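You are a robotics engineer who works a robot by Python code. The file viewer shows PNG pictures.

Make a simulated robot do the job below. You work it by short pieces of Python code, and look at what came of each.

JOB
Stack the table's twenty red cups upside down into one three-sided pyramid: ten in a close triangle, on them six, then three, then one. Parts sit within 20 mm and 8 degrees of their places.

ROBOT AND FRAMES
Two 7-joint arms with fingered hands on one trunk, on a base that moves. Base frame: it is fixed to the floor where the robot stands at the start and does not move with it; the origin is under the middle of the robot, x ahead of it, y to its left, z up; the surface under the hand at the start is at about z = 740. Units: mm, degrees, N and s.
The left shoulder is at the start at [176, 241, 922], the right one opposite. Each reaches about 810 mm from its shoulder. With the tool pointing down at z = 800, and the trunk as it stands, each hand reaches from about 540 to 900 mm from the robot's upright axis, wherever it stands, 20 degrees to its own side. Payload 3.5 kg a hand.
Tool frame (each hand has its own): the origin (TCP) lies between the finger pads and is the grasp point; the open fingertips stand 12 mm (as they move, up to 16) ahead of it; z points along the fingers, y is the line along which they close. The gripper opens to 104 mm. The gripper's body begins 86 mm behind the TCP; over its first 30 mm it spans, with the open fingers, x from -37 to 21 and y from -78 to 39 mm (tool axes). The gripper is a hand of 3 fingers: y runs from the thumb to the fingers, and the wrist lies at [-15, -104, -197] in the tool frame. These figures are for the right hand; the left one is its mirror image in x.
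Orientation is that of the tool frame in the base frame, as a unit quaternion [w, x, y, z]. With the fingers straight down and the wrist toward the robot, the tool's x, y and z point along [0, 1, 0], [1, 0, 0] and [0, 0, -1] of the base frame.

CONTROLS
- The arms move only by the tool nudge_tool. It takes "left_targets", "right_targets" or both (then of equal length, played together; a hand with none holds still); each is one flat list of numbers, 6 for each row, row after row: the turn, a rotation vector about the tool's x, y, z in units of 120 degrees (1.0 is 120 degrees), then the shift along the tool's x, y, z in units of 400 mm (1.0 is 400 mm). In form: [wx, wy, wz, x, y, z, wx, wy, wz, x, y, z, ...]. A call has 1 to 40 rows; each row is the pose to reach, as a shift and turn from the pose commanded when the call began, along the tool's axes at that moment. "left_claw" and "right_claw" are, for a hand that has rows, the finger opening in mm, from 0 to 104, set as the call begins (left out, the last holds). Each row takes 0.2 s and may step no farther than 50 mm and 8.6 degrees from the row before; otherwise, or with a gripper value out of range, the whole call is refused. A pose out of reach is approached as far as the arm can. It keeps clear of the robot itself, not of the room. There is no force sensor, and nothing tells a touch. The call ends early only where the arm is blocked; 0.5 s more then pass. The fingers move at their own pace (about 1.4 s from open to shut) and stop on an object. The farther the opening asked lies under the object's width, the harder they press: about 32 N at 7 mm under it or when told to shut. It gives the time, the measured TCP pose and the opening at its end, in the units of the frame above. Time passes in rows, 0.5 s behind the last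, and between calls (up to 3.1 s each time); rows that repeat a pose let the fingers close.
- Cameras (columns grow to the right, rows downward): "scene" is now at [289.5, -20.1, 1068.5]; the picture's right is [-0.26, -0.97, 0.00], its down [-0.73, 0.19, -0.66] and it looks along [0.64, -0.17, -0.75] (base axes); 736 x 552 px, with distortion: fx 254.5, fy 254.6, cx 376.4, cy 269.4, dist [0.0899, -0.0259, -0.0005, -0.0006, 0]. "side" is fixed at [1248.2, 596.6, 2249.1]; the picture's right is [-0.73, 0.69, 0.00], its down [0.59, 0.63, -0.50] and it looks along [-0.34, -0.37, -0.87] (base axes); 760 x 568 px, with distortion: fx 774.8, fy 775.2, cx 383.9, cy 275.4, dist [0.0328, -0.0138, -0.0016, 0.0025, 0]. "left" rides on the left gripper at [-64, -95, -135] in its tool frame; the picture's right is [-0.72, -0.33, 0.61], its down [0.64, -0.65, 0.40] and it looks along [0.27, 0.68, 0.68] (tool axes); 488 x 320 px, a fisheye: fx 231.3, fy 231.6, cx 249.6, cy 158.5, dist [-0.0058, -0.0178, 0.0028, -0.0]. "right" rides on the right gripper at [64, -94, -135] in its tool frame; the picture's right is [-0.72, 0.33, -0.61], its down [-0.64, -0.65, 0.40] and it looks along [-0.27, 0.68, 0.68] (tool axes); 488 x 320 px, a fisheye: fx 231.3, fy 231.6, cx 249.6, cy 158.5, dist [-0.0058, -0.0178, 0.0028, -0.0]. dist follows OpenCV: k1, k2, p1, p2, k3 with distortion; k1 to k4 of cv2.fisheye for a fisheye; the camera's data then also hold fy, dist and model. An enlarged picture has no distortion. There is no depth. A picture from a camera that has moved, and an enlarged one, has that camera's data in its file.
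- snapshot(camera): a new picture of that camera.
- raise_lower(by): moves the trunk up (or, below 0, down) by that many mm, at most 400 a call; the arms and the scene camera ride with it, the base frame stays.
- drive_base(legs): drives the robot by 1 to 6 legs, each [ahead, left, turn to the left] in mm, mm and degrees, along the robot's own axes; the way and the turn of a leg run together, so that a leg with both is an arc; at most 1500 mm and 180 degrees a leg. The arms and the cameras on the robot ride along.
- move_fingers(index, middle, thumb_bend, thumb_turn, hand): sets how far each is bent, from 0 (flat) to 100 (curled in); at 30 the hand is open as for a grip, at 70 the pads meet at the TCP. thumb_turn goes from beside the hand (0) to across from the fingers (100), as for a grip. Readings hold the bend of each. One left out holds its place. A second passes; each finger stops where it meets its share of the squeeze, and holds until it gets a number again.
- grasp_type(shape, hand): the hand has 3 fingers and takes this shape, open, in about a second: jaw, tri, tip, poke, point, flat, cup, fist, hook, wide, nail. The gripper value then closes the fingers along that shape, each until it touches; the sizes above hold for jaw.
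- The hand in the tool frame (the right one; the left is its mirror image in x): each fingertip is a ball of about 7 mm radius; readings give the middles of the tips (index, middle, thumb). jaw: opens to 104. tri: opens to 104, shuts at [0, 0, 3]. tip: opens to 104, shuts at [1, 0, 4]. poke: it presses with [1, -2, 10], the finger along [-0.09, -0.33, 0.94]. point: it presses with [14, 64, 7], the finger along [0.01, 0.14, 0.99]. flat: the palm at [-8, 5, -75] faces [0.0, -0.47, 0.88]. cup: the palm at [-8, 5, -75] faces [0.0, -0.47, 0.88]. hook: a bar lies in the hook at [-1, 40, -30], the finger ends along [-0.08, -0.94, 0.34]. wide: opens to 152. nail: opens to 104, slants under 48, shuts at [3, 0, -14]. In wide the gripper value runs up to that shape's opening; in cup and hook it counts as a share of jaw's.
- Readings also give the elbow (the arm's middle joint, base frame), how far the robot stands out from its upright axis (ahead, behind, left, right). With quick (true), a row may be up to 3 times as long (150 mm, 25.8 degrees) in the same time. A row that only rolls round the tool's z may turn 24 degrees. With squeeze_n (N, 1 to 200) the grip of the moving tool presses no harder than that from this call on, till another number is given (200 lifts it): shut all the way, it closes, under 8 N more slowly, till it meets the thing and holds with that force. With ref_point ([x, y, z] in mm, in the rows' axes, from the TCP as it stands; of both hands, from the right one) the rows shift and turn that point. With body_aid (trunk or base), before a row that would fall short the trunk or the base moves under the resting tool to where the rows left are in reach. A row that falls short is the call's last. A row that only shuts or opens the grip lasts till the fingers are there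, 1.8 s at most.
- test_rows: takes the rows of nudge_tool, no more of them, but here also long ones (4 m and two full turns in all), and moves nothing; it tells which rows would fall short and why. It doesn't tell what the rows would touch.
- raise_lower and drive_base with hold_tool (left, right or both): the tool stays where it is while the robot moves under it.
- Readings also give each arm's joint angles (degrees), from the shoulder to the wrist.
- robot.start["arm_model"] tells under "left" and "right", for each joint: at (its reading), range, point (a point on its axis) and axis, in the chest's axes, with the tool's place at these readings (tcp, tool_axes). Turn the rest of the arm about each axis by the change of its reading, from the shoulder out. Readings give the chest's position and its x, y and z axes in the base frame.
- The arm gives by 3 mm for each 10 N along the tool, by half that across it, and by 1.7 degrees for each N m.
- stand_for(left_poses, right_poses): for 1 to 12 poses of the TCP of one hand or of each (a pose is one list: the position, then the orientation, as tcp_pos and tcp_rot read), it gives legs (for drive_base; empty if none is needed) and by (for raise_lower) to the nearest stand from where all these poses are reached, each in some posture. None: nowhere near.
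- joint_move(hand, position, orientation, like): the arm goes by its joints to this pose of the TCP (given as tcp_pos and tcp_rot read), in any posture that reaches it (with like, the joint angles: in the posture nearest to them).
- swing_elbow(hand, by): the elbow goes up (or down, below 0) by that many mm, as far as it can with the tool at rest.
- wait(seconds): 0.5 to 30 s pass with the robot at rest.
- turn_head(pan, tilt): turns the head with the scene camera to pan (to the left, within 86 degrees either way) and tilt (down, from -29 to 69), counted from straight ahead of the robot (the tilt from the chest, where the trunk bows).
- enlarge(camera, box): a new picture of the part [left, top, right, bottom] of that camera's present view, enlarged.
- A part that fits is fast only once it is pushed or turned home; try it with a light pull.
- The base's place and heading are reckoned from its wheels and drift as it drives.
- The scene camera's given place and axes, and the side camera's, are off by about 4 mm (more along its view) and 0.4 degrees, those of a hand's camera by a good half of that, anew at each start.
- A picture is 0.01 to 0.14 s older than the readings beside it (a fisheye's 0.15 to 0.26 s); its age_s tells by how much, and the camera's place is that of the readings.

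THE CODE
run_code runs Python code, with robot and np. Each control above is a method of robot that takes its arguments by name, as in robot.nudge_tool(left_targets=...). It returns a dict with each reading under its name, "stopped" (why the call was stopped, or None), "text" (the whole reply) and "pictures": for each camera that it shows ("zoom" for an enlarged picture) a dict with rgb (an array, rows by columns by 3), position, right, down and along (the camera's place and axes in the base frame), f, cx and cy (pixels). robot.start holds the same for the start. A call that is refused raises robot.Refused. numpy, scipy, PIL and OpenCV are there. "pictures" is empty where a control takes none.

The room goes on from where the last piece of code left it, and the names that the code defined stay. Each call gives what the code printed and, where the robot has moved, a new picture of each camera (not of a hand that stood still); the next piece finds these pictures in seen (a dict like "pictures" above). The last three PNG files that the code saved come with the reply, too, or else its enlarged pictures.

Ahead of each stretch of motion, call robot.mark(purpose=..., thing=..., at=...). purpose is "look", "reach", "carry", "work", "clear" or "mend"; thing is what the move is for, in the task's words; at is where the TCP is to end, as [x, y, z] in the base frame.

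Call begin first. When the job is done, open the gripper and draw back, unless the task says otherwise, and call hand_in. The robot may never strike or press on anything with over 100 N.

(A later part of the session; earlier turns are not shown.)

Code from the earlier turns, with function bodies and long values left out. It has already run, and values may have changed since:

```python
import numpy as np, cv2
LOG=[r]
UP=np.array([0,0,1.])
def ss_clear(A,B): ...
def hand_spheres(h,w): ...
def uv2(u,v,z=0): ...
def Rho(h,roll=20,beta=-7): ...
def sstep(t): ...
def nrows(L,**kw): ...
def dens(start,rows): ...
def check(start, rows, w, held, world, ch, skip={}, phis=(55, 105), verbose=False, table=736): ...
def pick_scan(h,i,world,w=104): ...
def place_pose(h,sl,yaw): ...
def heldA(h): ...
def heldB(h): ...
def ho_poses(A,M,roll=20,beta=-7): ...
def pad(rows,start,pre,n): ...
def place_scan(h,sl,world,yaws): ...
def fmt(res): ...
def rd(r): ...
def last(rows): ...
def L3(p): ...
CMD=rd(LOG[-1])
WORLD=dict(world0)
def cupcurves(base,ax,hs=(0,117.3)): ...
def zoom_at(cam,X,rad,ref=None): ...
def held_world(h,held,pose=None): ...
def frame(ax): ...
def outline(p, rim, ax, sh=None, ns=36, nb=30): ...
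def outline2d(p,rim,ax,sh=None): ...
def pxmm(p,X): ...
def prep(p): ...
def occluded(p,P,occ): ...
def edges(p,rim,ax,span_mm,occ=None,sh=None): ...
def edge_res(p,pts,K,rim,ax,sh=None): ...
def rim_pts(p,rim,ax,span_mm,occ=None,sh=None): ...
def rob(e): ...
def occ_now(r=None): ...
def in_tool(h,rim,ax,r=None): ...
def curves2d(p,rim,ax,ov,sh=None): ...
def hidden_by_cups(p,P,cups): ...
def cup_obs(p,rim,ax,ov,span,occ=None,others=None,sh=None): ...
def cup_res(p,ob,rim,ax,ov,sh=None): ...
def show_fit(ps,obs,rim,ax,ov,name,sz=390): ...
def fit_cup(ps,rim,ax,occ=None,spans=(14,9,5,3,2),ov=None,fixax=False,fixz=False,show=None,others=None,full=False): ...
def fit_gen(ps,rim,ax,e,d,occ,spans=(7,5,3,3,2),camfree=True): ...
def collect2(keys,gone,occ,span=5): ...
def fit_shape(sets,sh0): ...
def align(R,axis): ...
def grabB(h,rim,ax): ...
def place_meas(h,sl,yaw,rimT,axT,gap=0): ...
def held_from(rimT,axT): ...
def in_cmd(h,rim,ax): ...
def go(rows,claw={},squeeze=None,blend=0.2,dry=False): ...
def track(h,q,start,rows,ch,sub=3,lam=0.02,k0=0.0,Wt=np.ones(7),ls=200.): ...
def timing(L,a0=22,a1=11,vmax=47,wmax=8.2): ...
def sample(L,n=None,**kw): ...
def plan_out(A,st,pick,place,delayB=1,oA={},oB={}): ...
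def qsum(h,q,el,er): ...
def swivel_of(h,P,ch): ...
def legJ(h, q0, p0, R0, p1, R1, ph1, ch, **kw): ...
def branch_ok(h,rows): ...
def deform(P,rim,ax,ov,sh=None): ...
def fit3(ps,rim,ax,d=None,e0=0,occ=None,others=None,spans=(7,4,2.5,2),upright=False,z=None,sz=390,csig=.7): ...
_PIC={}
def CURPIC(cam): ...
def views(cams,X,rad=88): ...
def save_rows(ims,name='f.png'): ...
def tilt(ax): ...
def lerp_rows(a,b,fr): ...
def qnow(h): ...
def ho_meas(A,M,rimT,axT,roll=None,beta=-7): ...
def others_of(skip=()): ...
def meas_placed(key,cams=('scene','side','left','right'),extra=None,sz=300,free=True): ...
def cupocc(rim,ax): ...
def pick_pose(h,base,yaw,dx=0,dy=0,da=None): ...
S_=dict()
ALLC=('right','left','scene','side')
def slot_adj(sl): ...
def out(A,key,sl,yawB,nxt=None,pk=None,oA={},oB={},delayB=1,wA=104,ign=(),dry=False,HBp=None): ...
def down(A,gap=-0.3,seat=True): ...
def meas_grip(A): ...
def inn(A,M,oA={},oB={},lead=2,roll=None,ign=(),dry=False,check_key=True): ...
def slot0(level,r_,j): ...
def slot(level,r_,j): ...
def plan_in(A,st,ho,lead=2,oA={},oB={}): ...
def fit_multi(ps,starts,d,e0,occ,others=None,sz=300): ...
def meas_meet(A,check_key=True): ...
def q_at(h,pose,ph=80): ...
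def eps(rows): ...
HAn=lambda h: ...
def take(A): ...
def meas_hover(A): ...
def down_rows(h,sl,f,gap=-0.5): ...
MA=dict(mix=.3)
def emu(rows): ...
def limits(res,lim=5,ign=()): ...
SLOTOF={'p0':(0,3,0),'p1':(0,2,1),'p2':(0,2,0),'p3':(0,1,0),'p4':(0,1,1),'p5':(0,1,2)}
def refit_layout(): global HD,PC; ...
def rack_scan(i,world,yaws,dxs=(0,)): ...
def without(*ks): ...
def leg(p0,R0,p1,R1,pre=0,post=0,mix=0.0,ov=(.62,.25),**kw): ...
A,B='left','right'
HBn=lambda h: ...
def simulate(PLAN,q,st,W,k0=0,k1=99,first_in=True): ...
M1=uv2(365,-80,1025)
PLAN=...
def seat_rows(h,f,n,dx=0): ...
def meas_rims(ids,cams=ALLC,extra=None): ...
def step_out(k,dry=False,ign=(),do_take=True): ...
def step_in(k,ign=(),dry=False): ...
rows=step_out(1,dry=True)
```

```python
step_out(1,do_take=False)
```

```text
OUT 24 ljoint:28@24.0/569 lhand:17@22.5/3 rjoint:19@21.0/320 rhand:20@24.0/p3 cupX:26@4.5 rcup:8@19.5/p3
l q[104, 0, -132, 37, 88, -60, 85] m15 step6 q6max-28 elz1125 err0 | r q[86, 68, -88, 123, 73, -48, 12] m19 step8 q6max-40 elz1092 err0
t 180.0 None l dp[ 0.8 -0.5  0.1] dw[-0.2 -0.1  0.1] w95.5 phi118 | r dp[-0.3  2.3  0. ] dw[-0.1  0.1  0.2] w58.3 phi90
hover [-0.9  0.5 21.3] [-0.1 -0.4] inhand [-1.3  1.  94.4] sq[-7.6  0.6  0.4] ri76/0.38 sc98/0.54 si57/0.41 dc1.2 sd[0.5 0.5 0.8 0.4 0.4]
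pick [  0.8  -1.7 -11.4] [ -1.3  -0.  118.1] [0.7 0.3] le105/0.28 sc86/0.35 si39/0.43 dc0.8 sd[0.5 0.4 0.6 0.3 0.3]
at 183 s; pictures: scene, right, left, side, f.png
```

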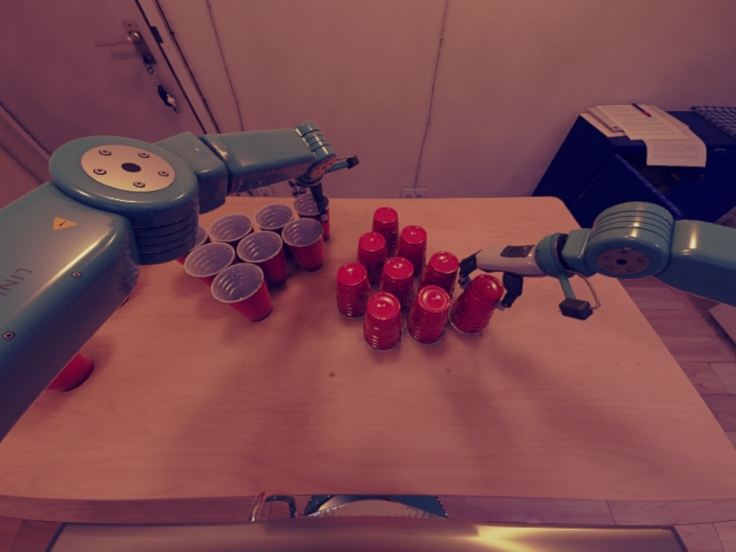

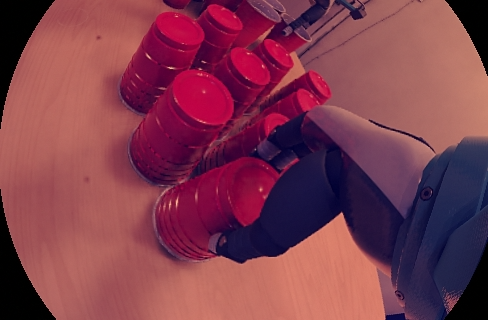

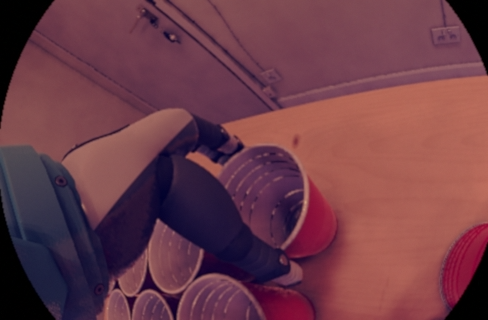

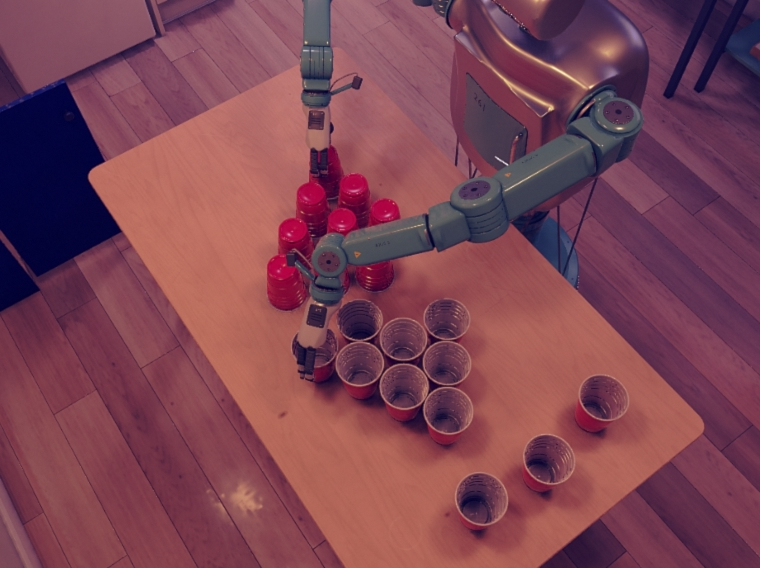

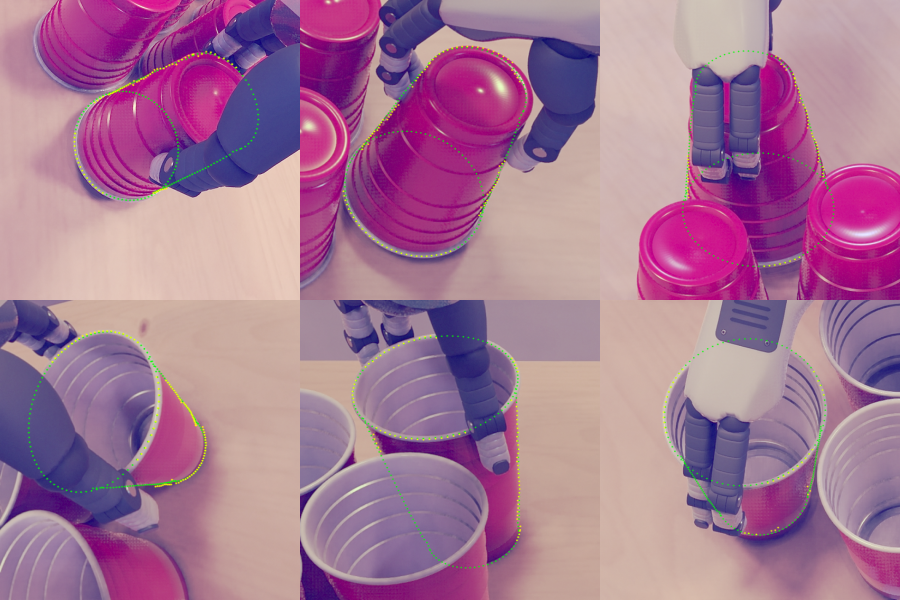

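```python
_PIC.clear(); meas_hover(A)
down(A)
rows=step_in(1,dry=True)
```

```text
hover [-2.   2.4 22.3] [-0.6  1.4] inhand [ 0.9  1.3 93.5] sq[-7.3 -0.1  0.1] ri73/0.16 sc99/0.19 si58/0.43 dc0.5 sd[0.5 0.5 0.8 0.4 0.4]
pick [  0.8  -1.7 -11.4] [ -1.3  -0.1 118.1] [0.7 0.3] le106/0.33 sc86/0.36 si37/0.43 dc0.8 sd[0.5 0.4 0.6 0.3 0.3]
t 188.6 None l dp[ 0.4 -0.5  0.6] dw[-0.3 -0.1  0.1] w87.1 phi117 | r dp[-1.  -0.5  0.5] dw[ 0.1  0.  -0.1] w57.5 phi92
grip [ 0.2 -0.  -9.9] [-0.1  0.7] [[-6.7, 50.7, 4.1], [11.9, 47.6, 3.9], [0.1, -53.4, 3.2]] sq[-0.4 -0.2 -0.1] le104/0.27 sc86/0.29 si44/0.22 dc0.9 sd[0.6 0.4 0.7 0.3 0.4]
IN 22 ljoint:28@1.0/569 lhand:19@2.0/3 rjoint:20@3.0/321 rhand:8@0.5/p3 cupX:25@19.0 lcup:12@3.0/7
l q[98, 51, -89, 108, 112, -37, 124] m26 step7 q6max-37 elz1112 err0 | r q[96, 50, -85, 108, 109, -40, 126] m19 step10 q6max-40 elz1082 err0
at 189 s; pictures: scene, right, left, side, f.png
```

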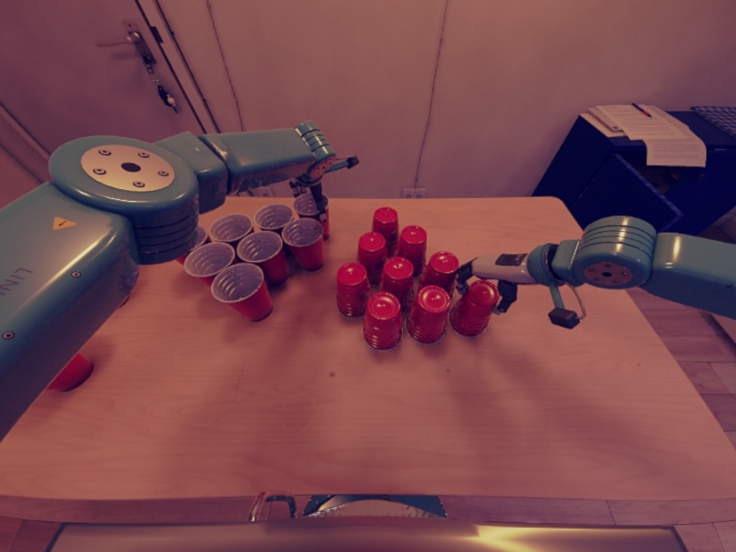

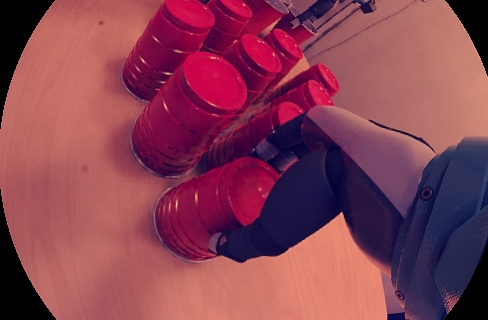

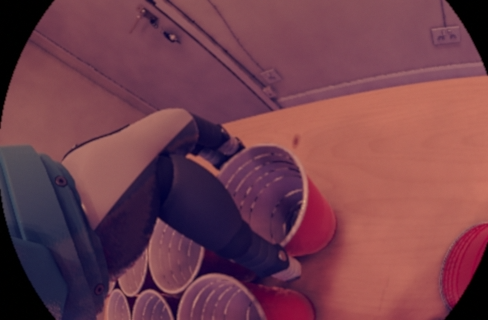

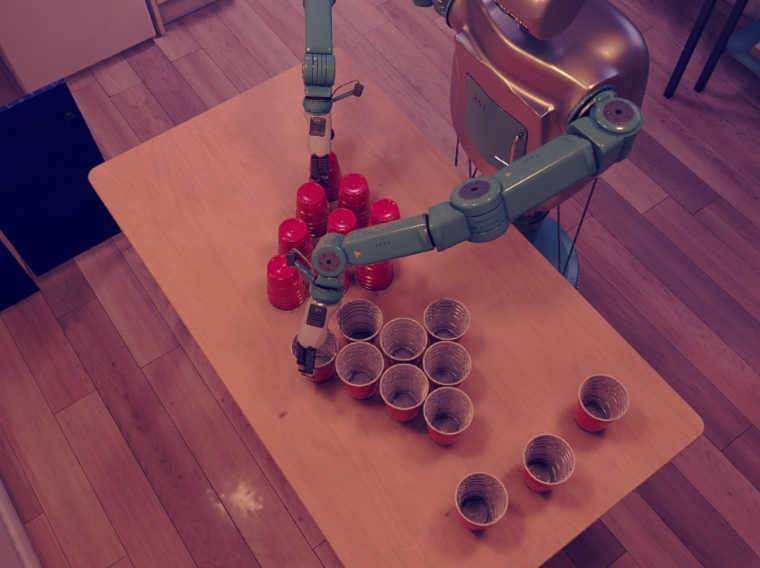

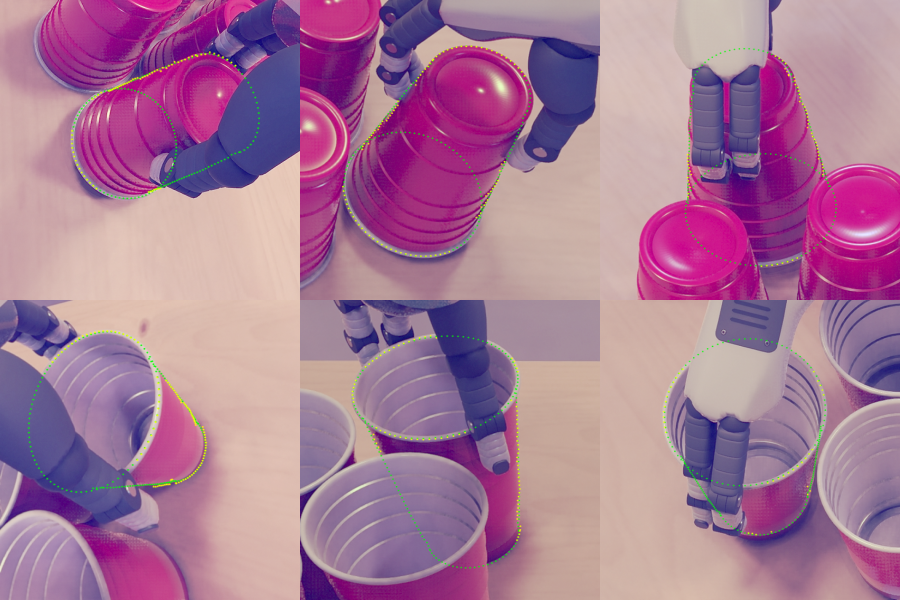

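```python
_PIC.clear()
b=S_['fA']['rim']-[0,0,117.2]
g=fit3(views((A,'scene','side'),b+[0,0,65]),S_['fA']['rim'],UP,CMD[A][1][:,1],-5,occ_now(),others_of(),spans=(5,3,2),sz=400)
print(in_cmd(A,g['rim'],g['ax']),g['info'])
r=robot.snapshot(camera='left'); print({k:r[k] for k in r if 'width' in k or 'finger' in k or k=='t'})
for L in LOG[-12:]: print(L['t'],L['left_width'],L['right_width'])
save_rows([g['im']])
```

```text
(array([ 0.2, -0. , -9.8]), array([-0.,  0., -1.])) sq[-0.5 -0.4 -0. ] le104/0.30 sc86/0.30 si43/0.17 dc0.9 sd[0.6 0.4 0.7 0.3 0.4]
{}
141.5 81.6 99.7
144.4 95.3 99.7
147.9 88.4 99.7
154.0 88.6 83.5
155.5 88.6 62.7
162.6 99.7 59.5
163.8 99.7 59.4
165.1 87.7 59.4
172.4 87.1 80.7
173.8 85.7 59.1
180.0 95.5 58.3
188.6 87.1 57.5
at 189 s; pictures: f.png
```

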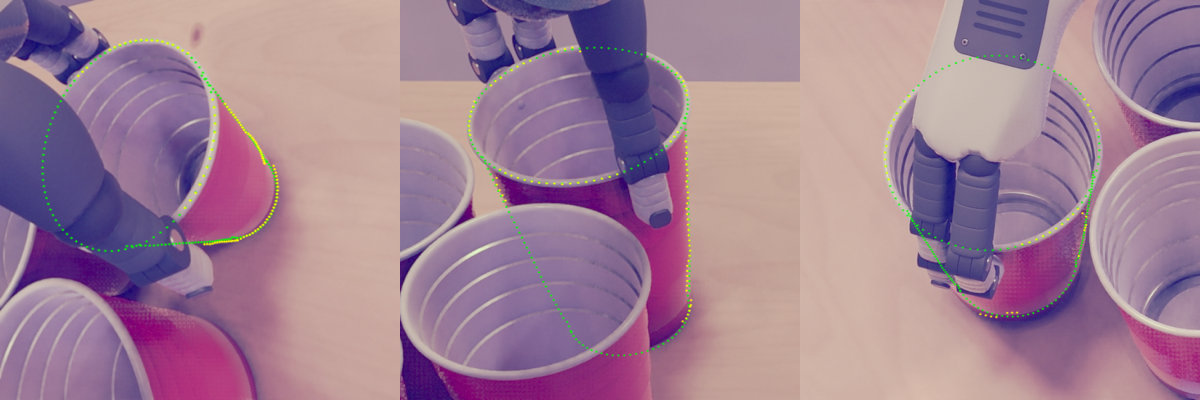

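```python
step_in(1)
```

```text
IN 22 ljoint:28@1.0/569 lhand:19@2.0/3 rjoint:20@3.0/321 rhand:8@0.5/p3 cupX:25@19.0 lcup:12@3.0/7
l q[98, 51, -89, 108, 112, -37, 124] m26 step7 q6max-37 elz1112 err0 | r q[96, 50, -85, 108, 109, -40, 126] m19 step10 q6max-40 elz1082 err0
t 194.2 None l dp[ 1.6 -1.2 -2.2] dw[-0.1 -0.  -0.1] w85.6 phi90 | r dp[-0.7 -3.7 -0.6] dw[-0.3 -0.4 -0.2] w82.6 phi87
meet [ -0.7  -0.3 -13.5] [-0.1 -0.3] Bcorr [1.1 1.6 4.2] sq[-9.2 -0.2 -0.6] ri62/0.32 le101/0.31 sc108/0.75 si124/0.32 dc2.2 sd[0.4 0.5 0.5 0.3 0.3]
placed p8 [-0.5  2.   5.1] [1.1 0.1] ri45/0.37 le0/0.00 sc114/0.18 si0/0.00 dc0.7 sd[0.7 0.5 1.3 0.4 0.4]
at 194 s; pictures: scene, right, left, side, g.png
```

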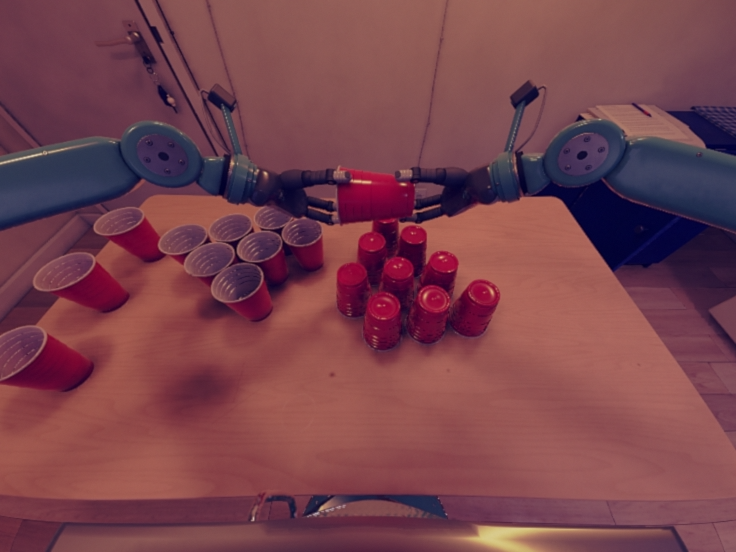

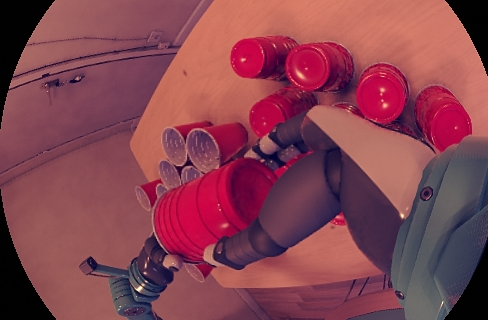

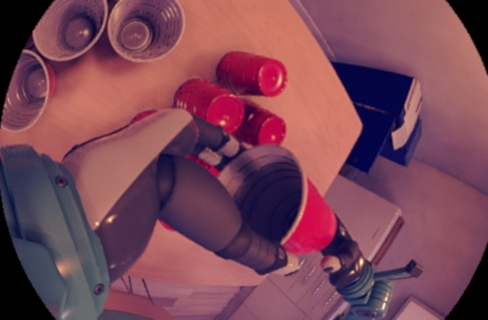

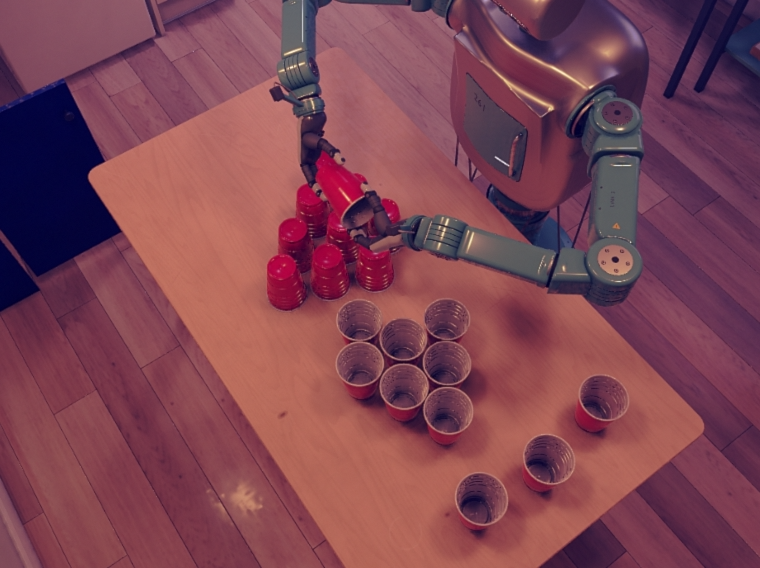

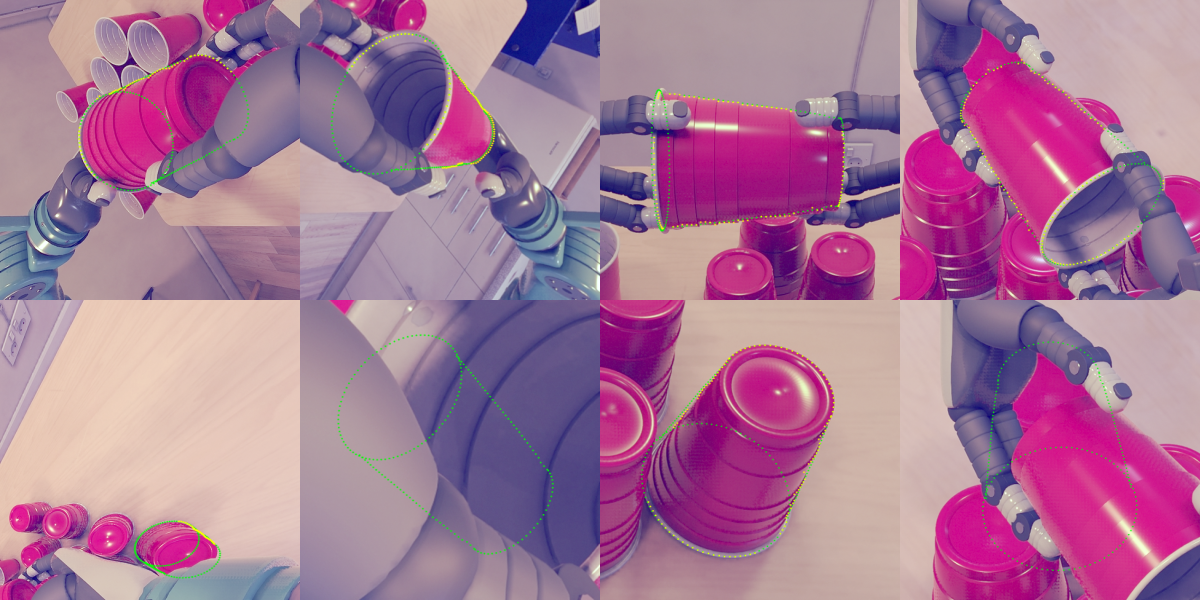

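```python
_PIC.clear(); meas_meet(A)
take(A)
rows=step_out(2,dry=True)
```

```text
meet [ -0.7  -0.3 -13.5] [-0.1 -0.3] Bcorr [1.  1.7 4.2] sq[-9.3 -0.1 -0.6] ri62/0.32 le102/0.37 sc106/0.78 si125/0.32 dc2.2 sd[0.4 0.5 0.5 0.3 0.3]
placed p8 [-0.4  2.   5.1] [1.1 0.1] ri45/0.33 le0/0.00 sc115/0.22 si0/0.00 dc0.8 sd[0.7 0.5 1.3 0.4 0.4]
t 195.7 None l dp[ 1.3 -0.8 -1.8] dw[-0.2 -0.  -0.1] w85.5 phi90 | r dp[ 1.8 -0.3  0.2] dw[-0.1  0.2 -0. ] w63.6 phi86
took base [ -2.    0.3 -26.7] [-0.3  0.4] [[5.6, 36.8, 3.7], [-10.4, 38.2, 4.0], [-0.2, -39.6, 3.1]] sq[-7.8 -0.7 -0.2] ri65/0.32 le94/0.35 sc105/0.38 si114/0.38 dc1.4 sd[0.4 0.5 0.5 0.3 0.3]
OUT 24 ljoint:36@0.5/388 lhand:12@24.0/7 rjoint:26@20.5/350 rhand:38@24.0/p5 cupX:34@7.0 rcup:11@19.5/p5
l q[102, 37, -107, 93, 53, -55, 70] m36 step6 q6max-37 elz1117 err0 | r q[103, 9, -107, 116, 47, -62, 80] m26 step7 q6max-39 elz1108 err0
at 196 s; pictures: scene, right, side, g.png
```

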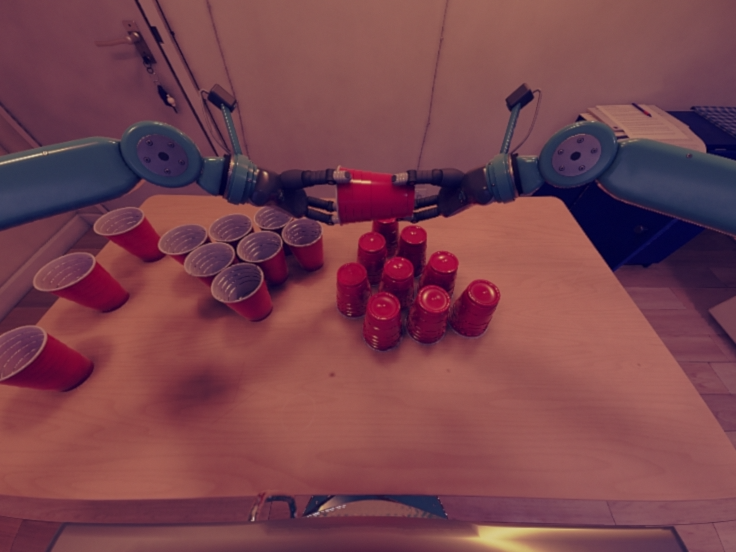

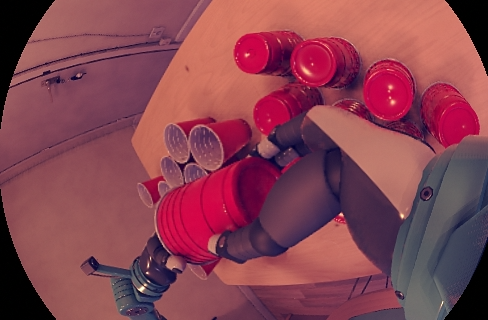

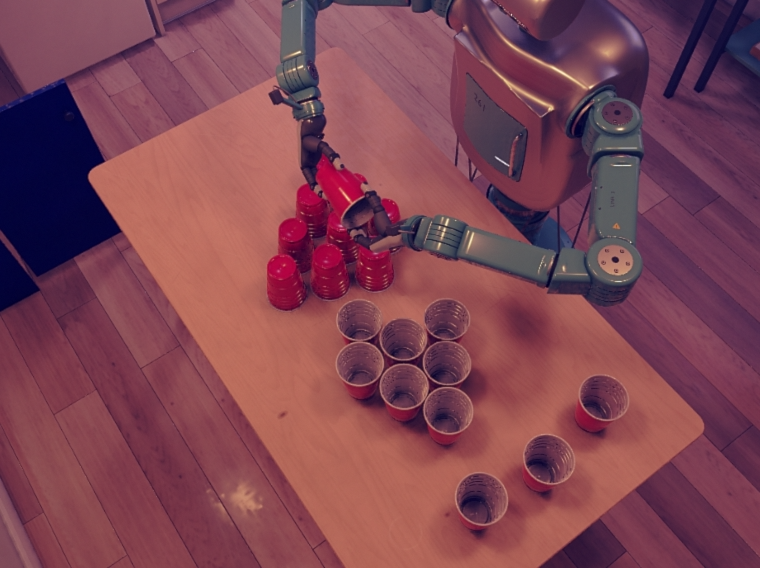

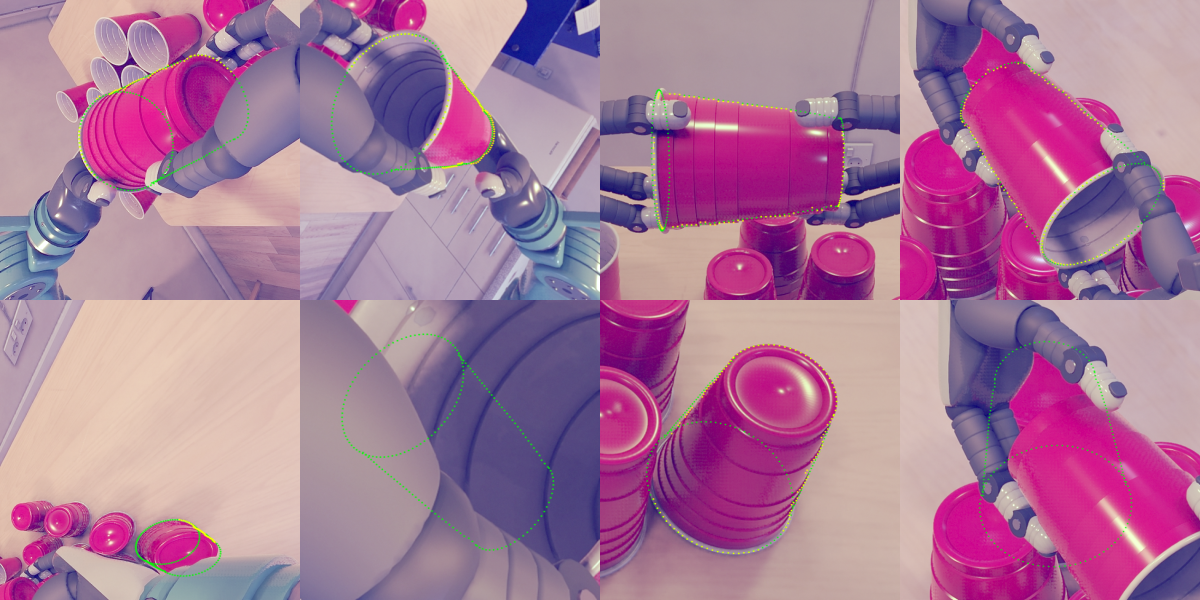

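```python
step_out(2,do_take=False)
```

```text
OUT 24 ljoint:36@0.5/388 lhand:12@24.0/7 rjoint:26@20.5/350 rhand:38@24.0/p5 cupX:34@7.0 rcup:11@19.5/p5
l q[102, 37, -107, 93, 53, -55, 70] m36 step6 q6max-37 elz1117 err0 | r q[103, 9, -107, 116, 47, -62, 80] m26 step7 q6max-39 elz1108 err0
t 202.1 None l dp[ 0.  -2.7  1.9] dw[-0.2 -0.1  0. ] w101.8 phi103 | r dp[ 0.1  0.2 -0.8] dw[ 0.3 -0.3 -0.2] w61.5 phi103
hover [ 0.3  0.9 23.5] [-0.5  0.6] inhand [-2.1  1.8 90.6] sq[-4.3  0.   0.1] ri70/0.16 sc35/0.17 si1/0.76 dc0.5 sd[1.1 0.6 1.8 1.  1.7]
pick [  1.1   0.4 -10.2] [  1.1   0.4 117.3] [0.1 0.1] le96/0.32 sc74/0.27 si45/0.24 dc0.5 sd[0.5 0.4 0.7 0.3 0.3]
at 202 s; pictures: scene, right, left, side, f.png
```

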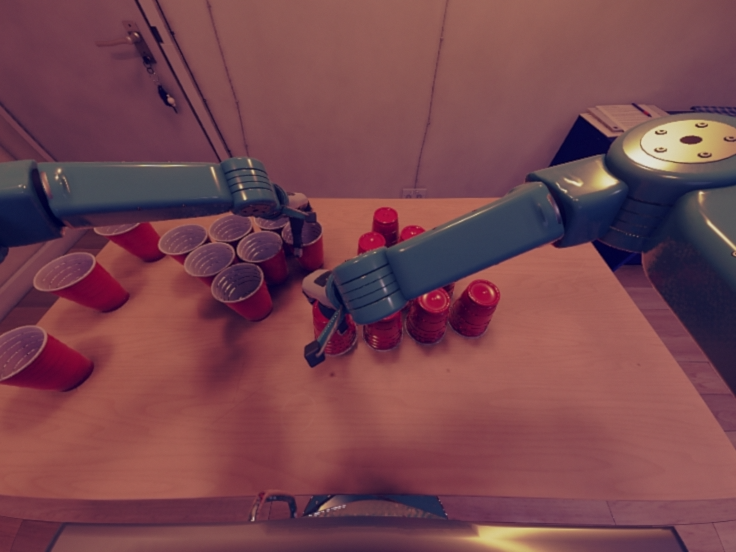

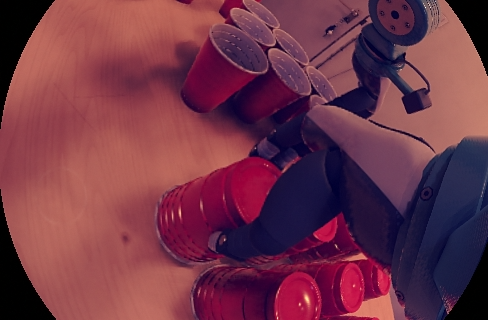

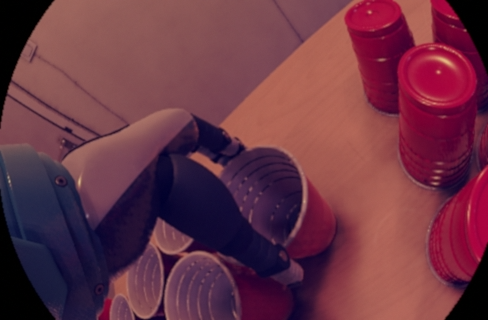

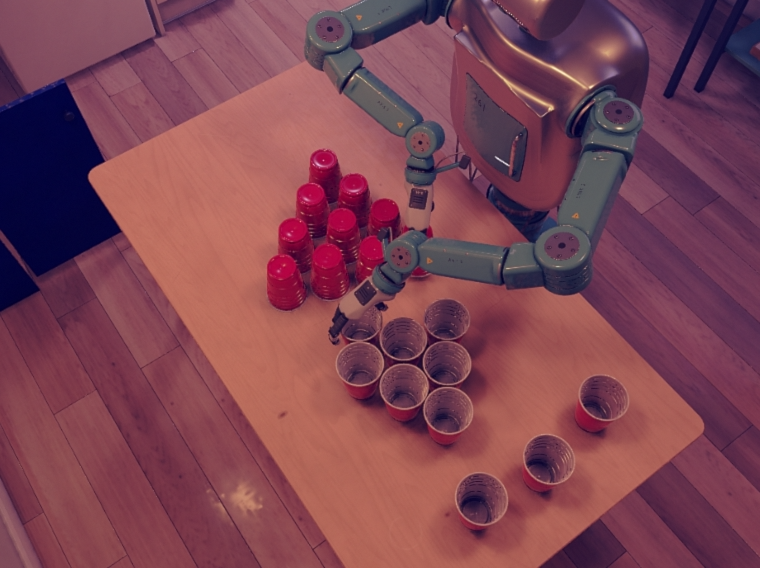

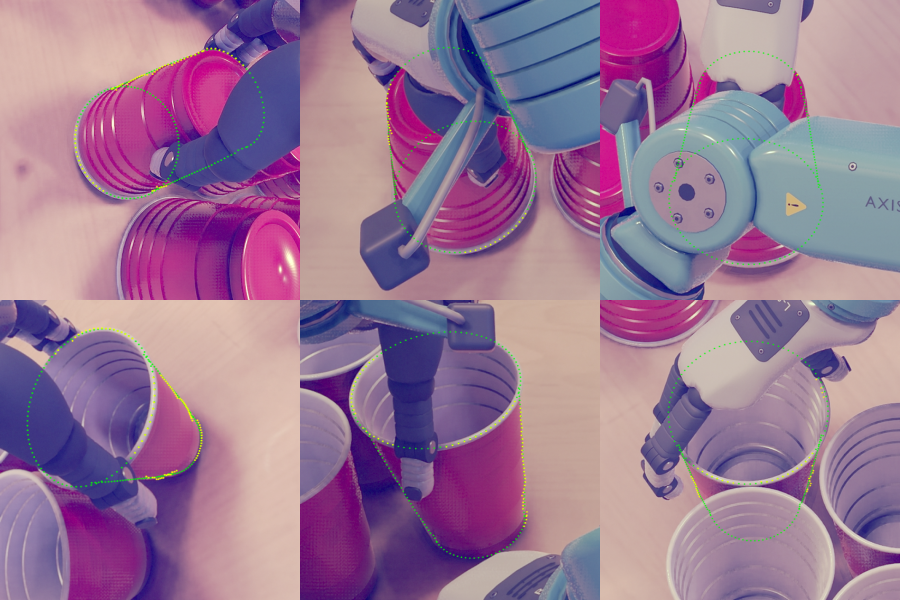

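```python
down(A)
rows=step_in(2,dry=True)
```

```text
t 203.6 None l dp[-0.2 -1.2 -0. ] dw[-0.1 -0.1  0.2] w90.9 phi103 | r dp[1.6 0.4 1.4] dw[-0.  -0.2 -0.2] w58.0 phi102
grip [  1.6   1.6 -10.4] [ 0.2 -0. ] [[-6.1, 53.9, 4.3], [11.6, 47.6, 3.8], [-0.2, -53.7, 3.9]] sq[-1.6 -0.2 -0. ] le94/0.25 sc73/0.25 si37/0.16 dc0.7 sd[0.6 0.4 0.7 0.4 0.3]
IN 21 ljoint:40@12.0/470 lhand:12@1.0/7 rjoint:27@3.0/354 rhand:33@1.0/p5 cupX:25@16.5 lcup:7@3.0/7
l q[103, 67, -83, 103, 131, -56, 105] m33 step7 q6max-55 elz1121 err0 | r q[100, 28, -79, 101, 93, -44, 150] m22 step9 q6max-44 elz1117 err0
at 204 s; pictures: scene, right, left, side, 784_zoom.png, 786_zoom.png, 788_zoom.png
```

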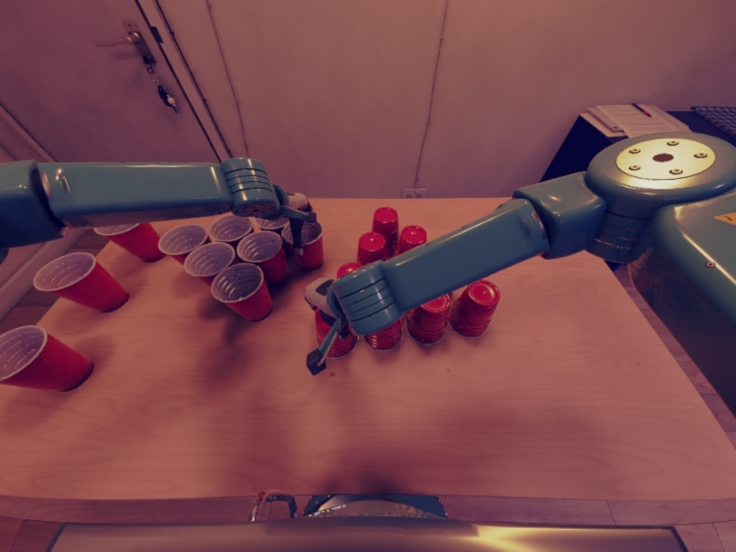

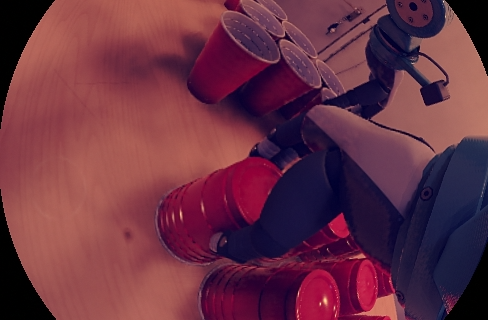

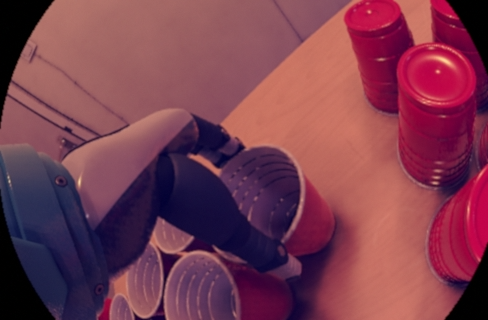

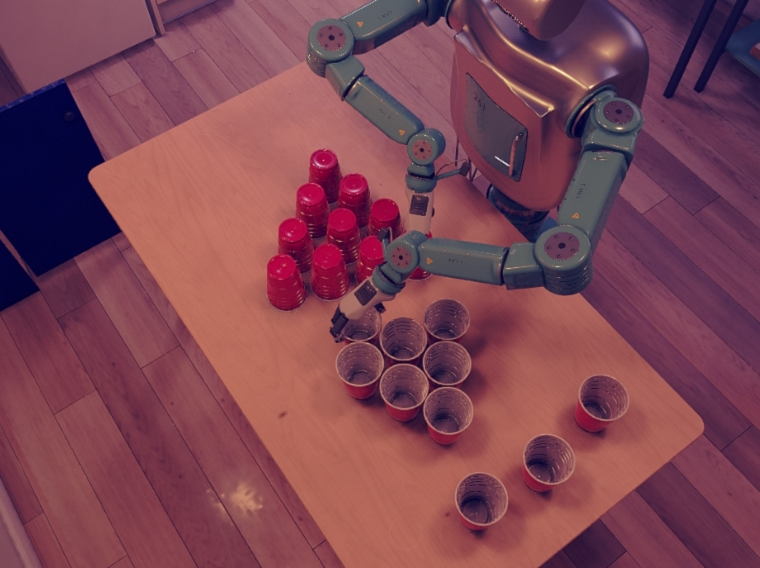

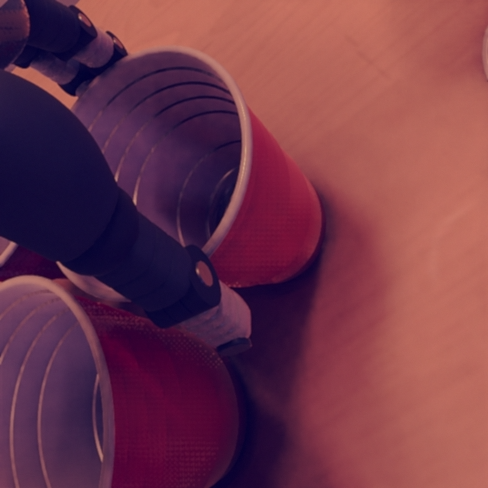

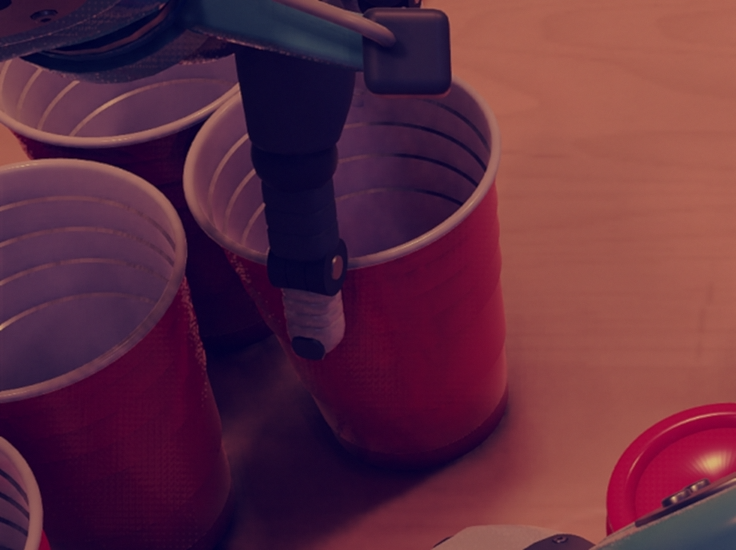

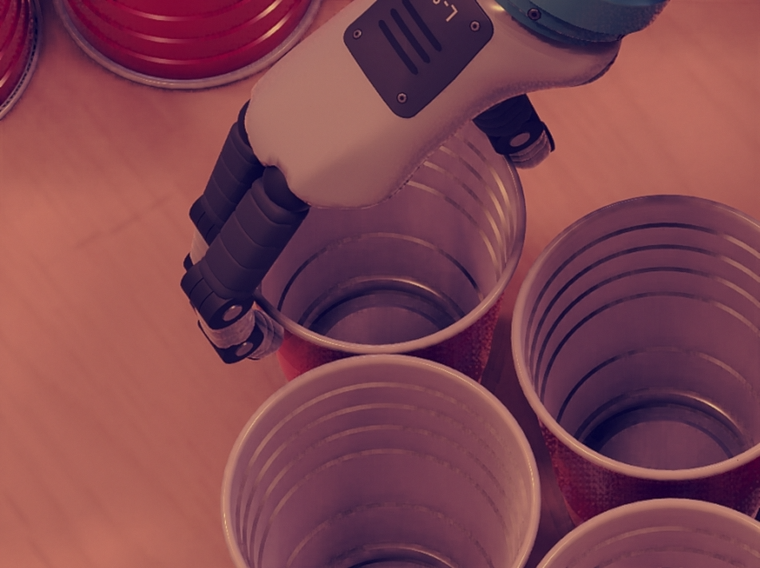

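```python
step_in(2)
```

```text
IN 21 ljoint:40@12.0/470 lhand:12@1.0/7 rjoint:27@3.0/354 rhand:33@1.0/p5 cupX:25@16.5 lcup:7@3.0/7
l q[103, 67, -83, 103, 131, -56, 105] m33 step7 q6max-55 elz1121 err0 | r q[100, 28, -79, 101, 93, -44, 150] m22 step9 q6max-44 elz1117 err0
t 209.3 None l dp[-0.9  0.1 -1.6] dw[-0.1  0.   0.1] w88.8 phi85 | r dp[ 0.3 -0.1 -0.6] dw[-0.1 -0.1  0.3] w78.0 phi83
meet [  2.7   0.3 -11.5] [-1.2  0.5] Bcorr [-3.7 -2.1  1.1] sq[-7.8 -0.4 -0.6] ri59/0.19 le102/0.39 sc104/0.63 si114/0.41 dc1.3 sd[0.4 0.5 0.5 0.3 0.3]
placed p9 [-0.  -1.   2.3] [-0.2 -0.4] ri0/0.00 le0/0.00 sc122/0.28 si13/0.22 dc0.4 sd[0.6 0.7 1.1 0.4 0.6]
at 209 s; pictures: scene, right, left, side, g.png
```

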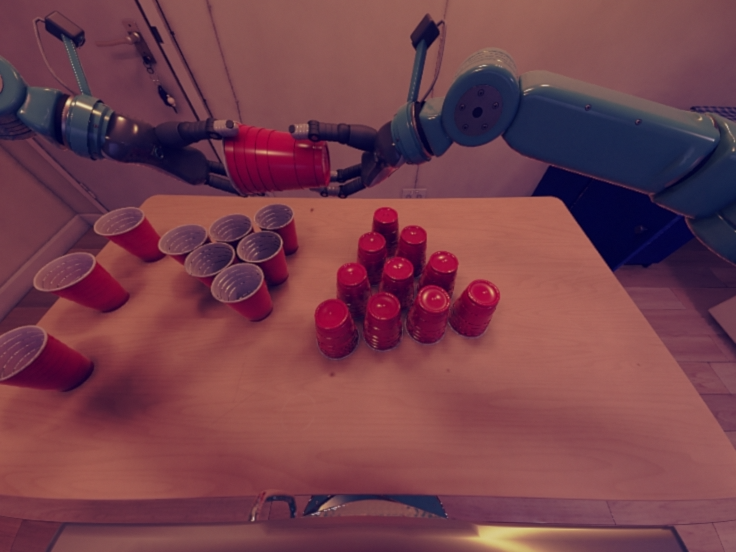

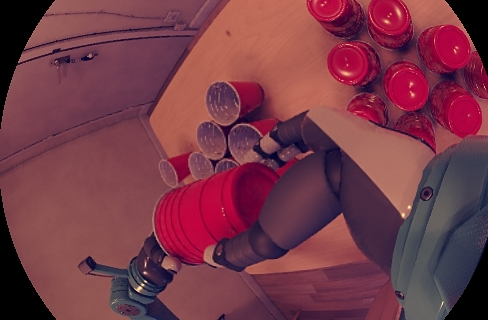

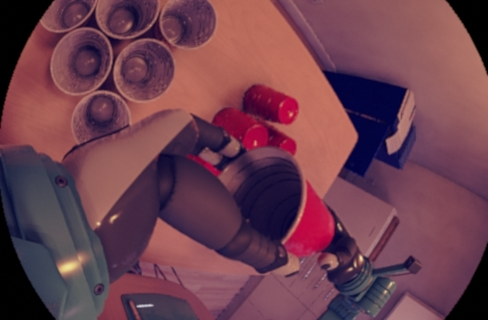

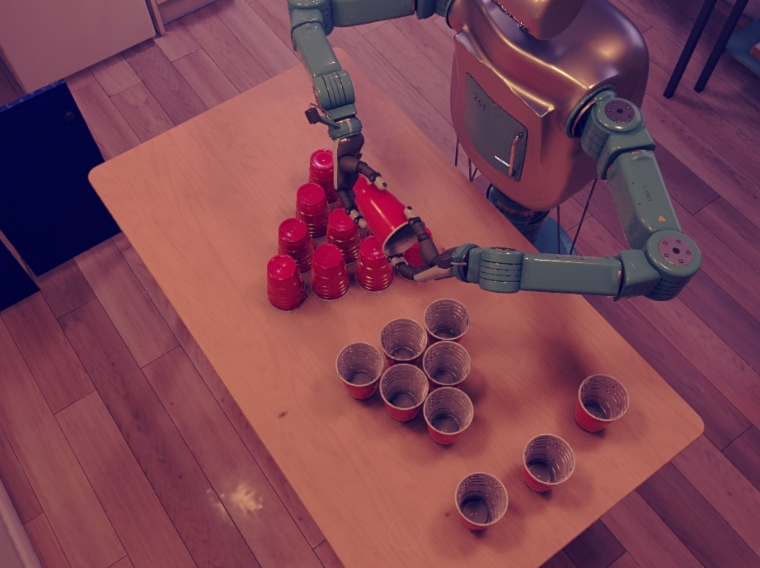

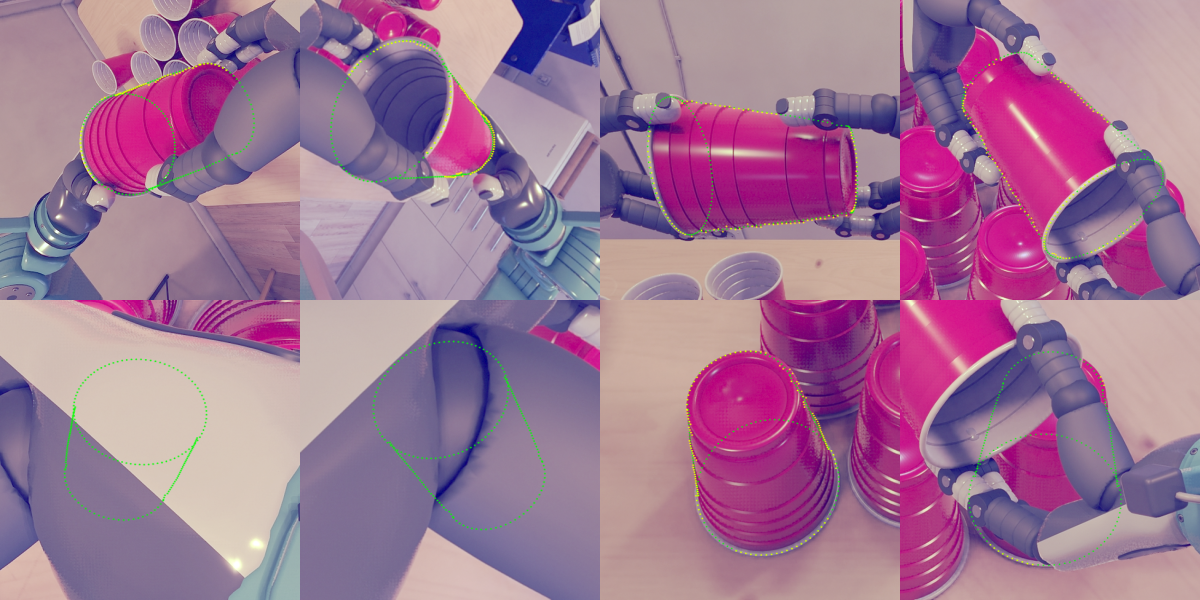

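```python
import subprocess
print(subprocess.run("grep -n -A8 -E 'def (slot_adj|refit_layout|meas_placed|slot)\\(' /workdir/*.py | cut -c1-330",shell=True,capture_output=True,text=True).stdout)
ims=[]; MEAS={}
held=cupocc(S_['fA']['rim'],S_['fA']['ax'])
for k in ['p%d'%i for i in range(10)]:
    g=meas_placed(k,ALLC,held); MEAS[k]=g
    top=g['rim']-g['ax']*117.2
    print(k,'rim',g['rim'],'top',top,'WORLD',WORLD[k][0],'slot',slot(*SLOTOF[k])[:2],g['ax'][:2]*57.3,g['info']); ims.append(g['im'])
save_rows(ims[:5],'f.png'); save_rows(ims[5:],'g.png')
```

```text
/workdir/cyc3.py:7:def meas_placed(key,cams=('scene','side','left','right'),extra=None,sz=300,free=True):
/workdir/cyc3.py-8-    b,ax=WORLD[key]; rim=b+ax*SHAPE['L']; occ=occ_now() if extra is None else np.vstack([occ_now(),extra])
/workdir/cyc3.py-9-    pp=[p for p in views(cams,b+ax*60) if np.linalg.norm(p['position']-b)<1900]
/workdir/cyc3.py-10-    f=fit3(pp,rim,ax,None,0,occ,others_of((key,)),spans=(5,3,2),sz=sz,upright=not free)
/workdir/cyc3.py-11-    return f
/workdir/cyc3.py-12-def cupocc(rim,ax): return caps(rim-ax*8,49,rim-ax*100,33,6)
--
/workdir/cyc4.py:10:def slot_adj(sl):
/workdir/cyc4.py-11-    # nominal place, pushed just clear of the neighbours that already stand on this level
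/workdir/cyc4.py-12-    nb=[b[:2] for k,(b,ax) in WORLD.items() if ax[2]<0 and abs(b[2]-HC-sl[2])<20]; x=sl[:2].copy()
/workdir/cyc4.py-13-    for it in range(30):
/workdir/cyc4.py-14-        for c in nb:
/workdir/cyc4.py-15-            d=np.linalg.norm(x-c)
/workdir/cyc4.py-16-            if d<97.8: x=c+(x-c)/d*97.8
/workdir/cyc4.py-17-    return np.r_[x,sl[2]]
/workdir/cyc4.py-18-def limits(res,lim=5,ign=()):

p0 rim [ 842.4 -163.5  739.2] top [ 842.4 -164.   856.4] WORLD [ 842.9 -163.7  856.8] slot [ 843.6 -163.1] [-0.   0.3] le133/0.42 sc81/0.53 si122/0.24 dc0.9 sd[0.5 0.5 0.7 0.3 0.3]
p1 rim [ 754.8 -116.4  741.3] top [ 755.6 -116.6  858.5] WORLD [ 754.7 -117.6  856.8] slot [ 756.8 -116.4] [-0.4  0.1] ri126/0.37 le64/0.33 sc77/0.46 si129/0.36 dc1.5 sd[0.4 0.3 0.6 0.2 0.3]
p2 rim [ 765.8 -217.4  740.6] top [ 766.4 -218.5  857.8] WORLD [ 766.7 -219.3  856.8] slot [ 759.8 -214.9] [-0.3  0.5] ri124/0.45 le49/0.28 sc107/0.46 si98/0.46 dc0.7 sd[0.4 0.3 0.4 0.2 0.2]
p3 rim [ 676.7 -264.5  739.8] top [ 677.  -264.5  857. ] WORLD [ 675.7 -266.4  856.8] slot [ 676.  -266.6] [-0.1  0. ] ri101/0.36 le0/0.00 sc110/0.35 si96/0.40 dc0.7 sd[0.5 0.4 0.5 0.3 0.3]
p4 rim [ 670.2 -164.2  740. ] top [ 671.6 -165.3  857.2] WORLD [ 671.1 -165.5  856.8] slot [ 673.  -168.2] [-0.7  0.5] ri153/0.44 le0/0.00 sc104/0.41 si70/0.41 dc0.9 sd[0.4 0.2 0.6 0.2 0.1]
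p5 rim [666.9 -66.1 738.1] top [670.4 -64.8 855.2] WORLD [668.8 -65.6 856.8] slot [670.1 -69.7] [-1.7 -0.6] ri6/0.32 le0/0.00 sc88/0.55 si81/0.22 dc0.1 sd[0.6 0.6 1.  0.4 0.6]
p6 rim [ 584.8 -121.4  743.5] top [ 578.2 -119.7  860.5] WORLD [ 585.7 -122.1  856.8] slot [ 586.3 -121.5] [ 3.2 -0.8] ri0/0.00 le0/0.00 sc120/0.29 si9/0.38 dc0.4 sd[0.8 0.6 1.9 0.5 0.6]
p7 rim [ 587.4 -218.4  746.3] top [ 580.7 -215.2  863.3] WORLD [ 588.8 -220.1  856.8] slot [ 589.3 -219.9] [ 3.3 -1.6] ri9/1.02 le0/0.00 sc128/0.28 si7/1.14 dc0.5 sd[0.7 0.6 1.6 0.7 0.5]
p8 rim [ 592.7 -319.2  737.9] top [ 592.7 -320.5  855.1] WORLD [ 591.  -316.5  856.8] slot [ 592.2 -318.4] [0.  0.6] le0/0.00 sc127/0.27 si47/0.31 dc0.6 sd[0.6 0.7 1.1 0.5 0.4]
p9 rim [581.3 -23.  740.3] top [581.7 -22.2 857.5] WORLD [581.5 -22.7 856.8] slot [583.4 -23. ] [-0.2 -0.4] ri0/0.00 le0/0.00 sc127/0.27 si13/0.20 dc0.5 sd[0.6 0.7 1.1 0.4 0.6]
at 209 s; pictures: f.png, g.png
```

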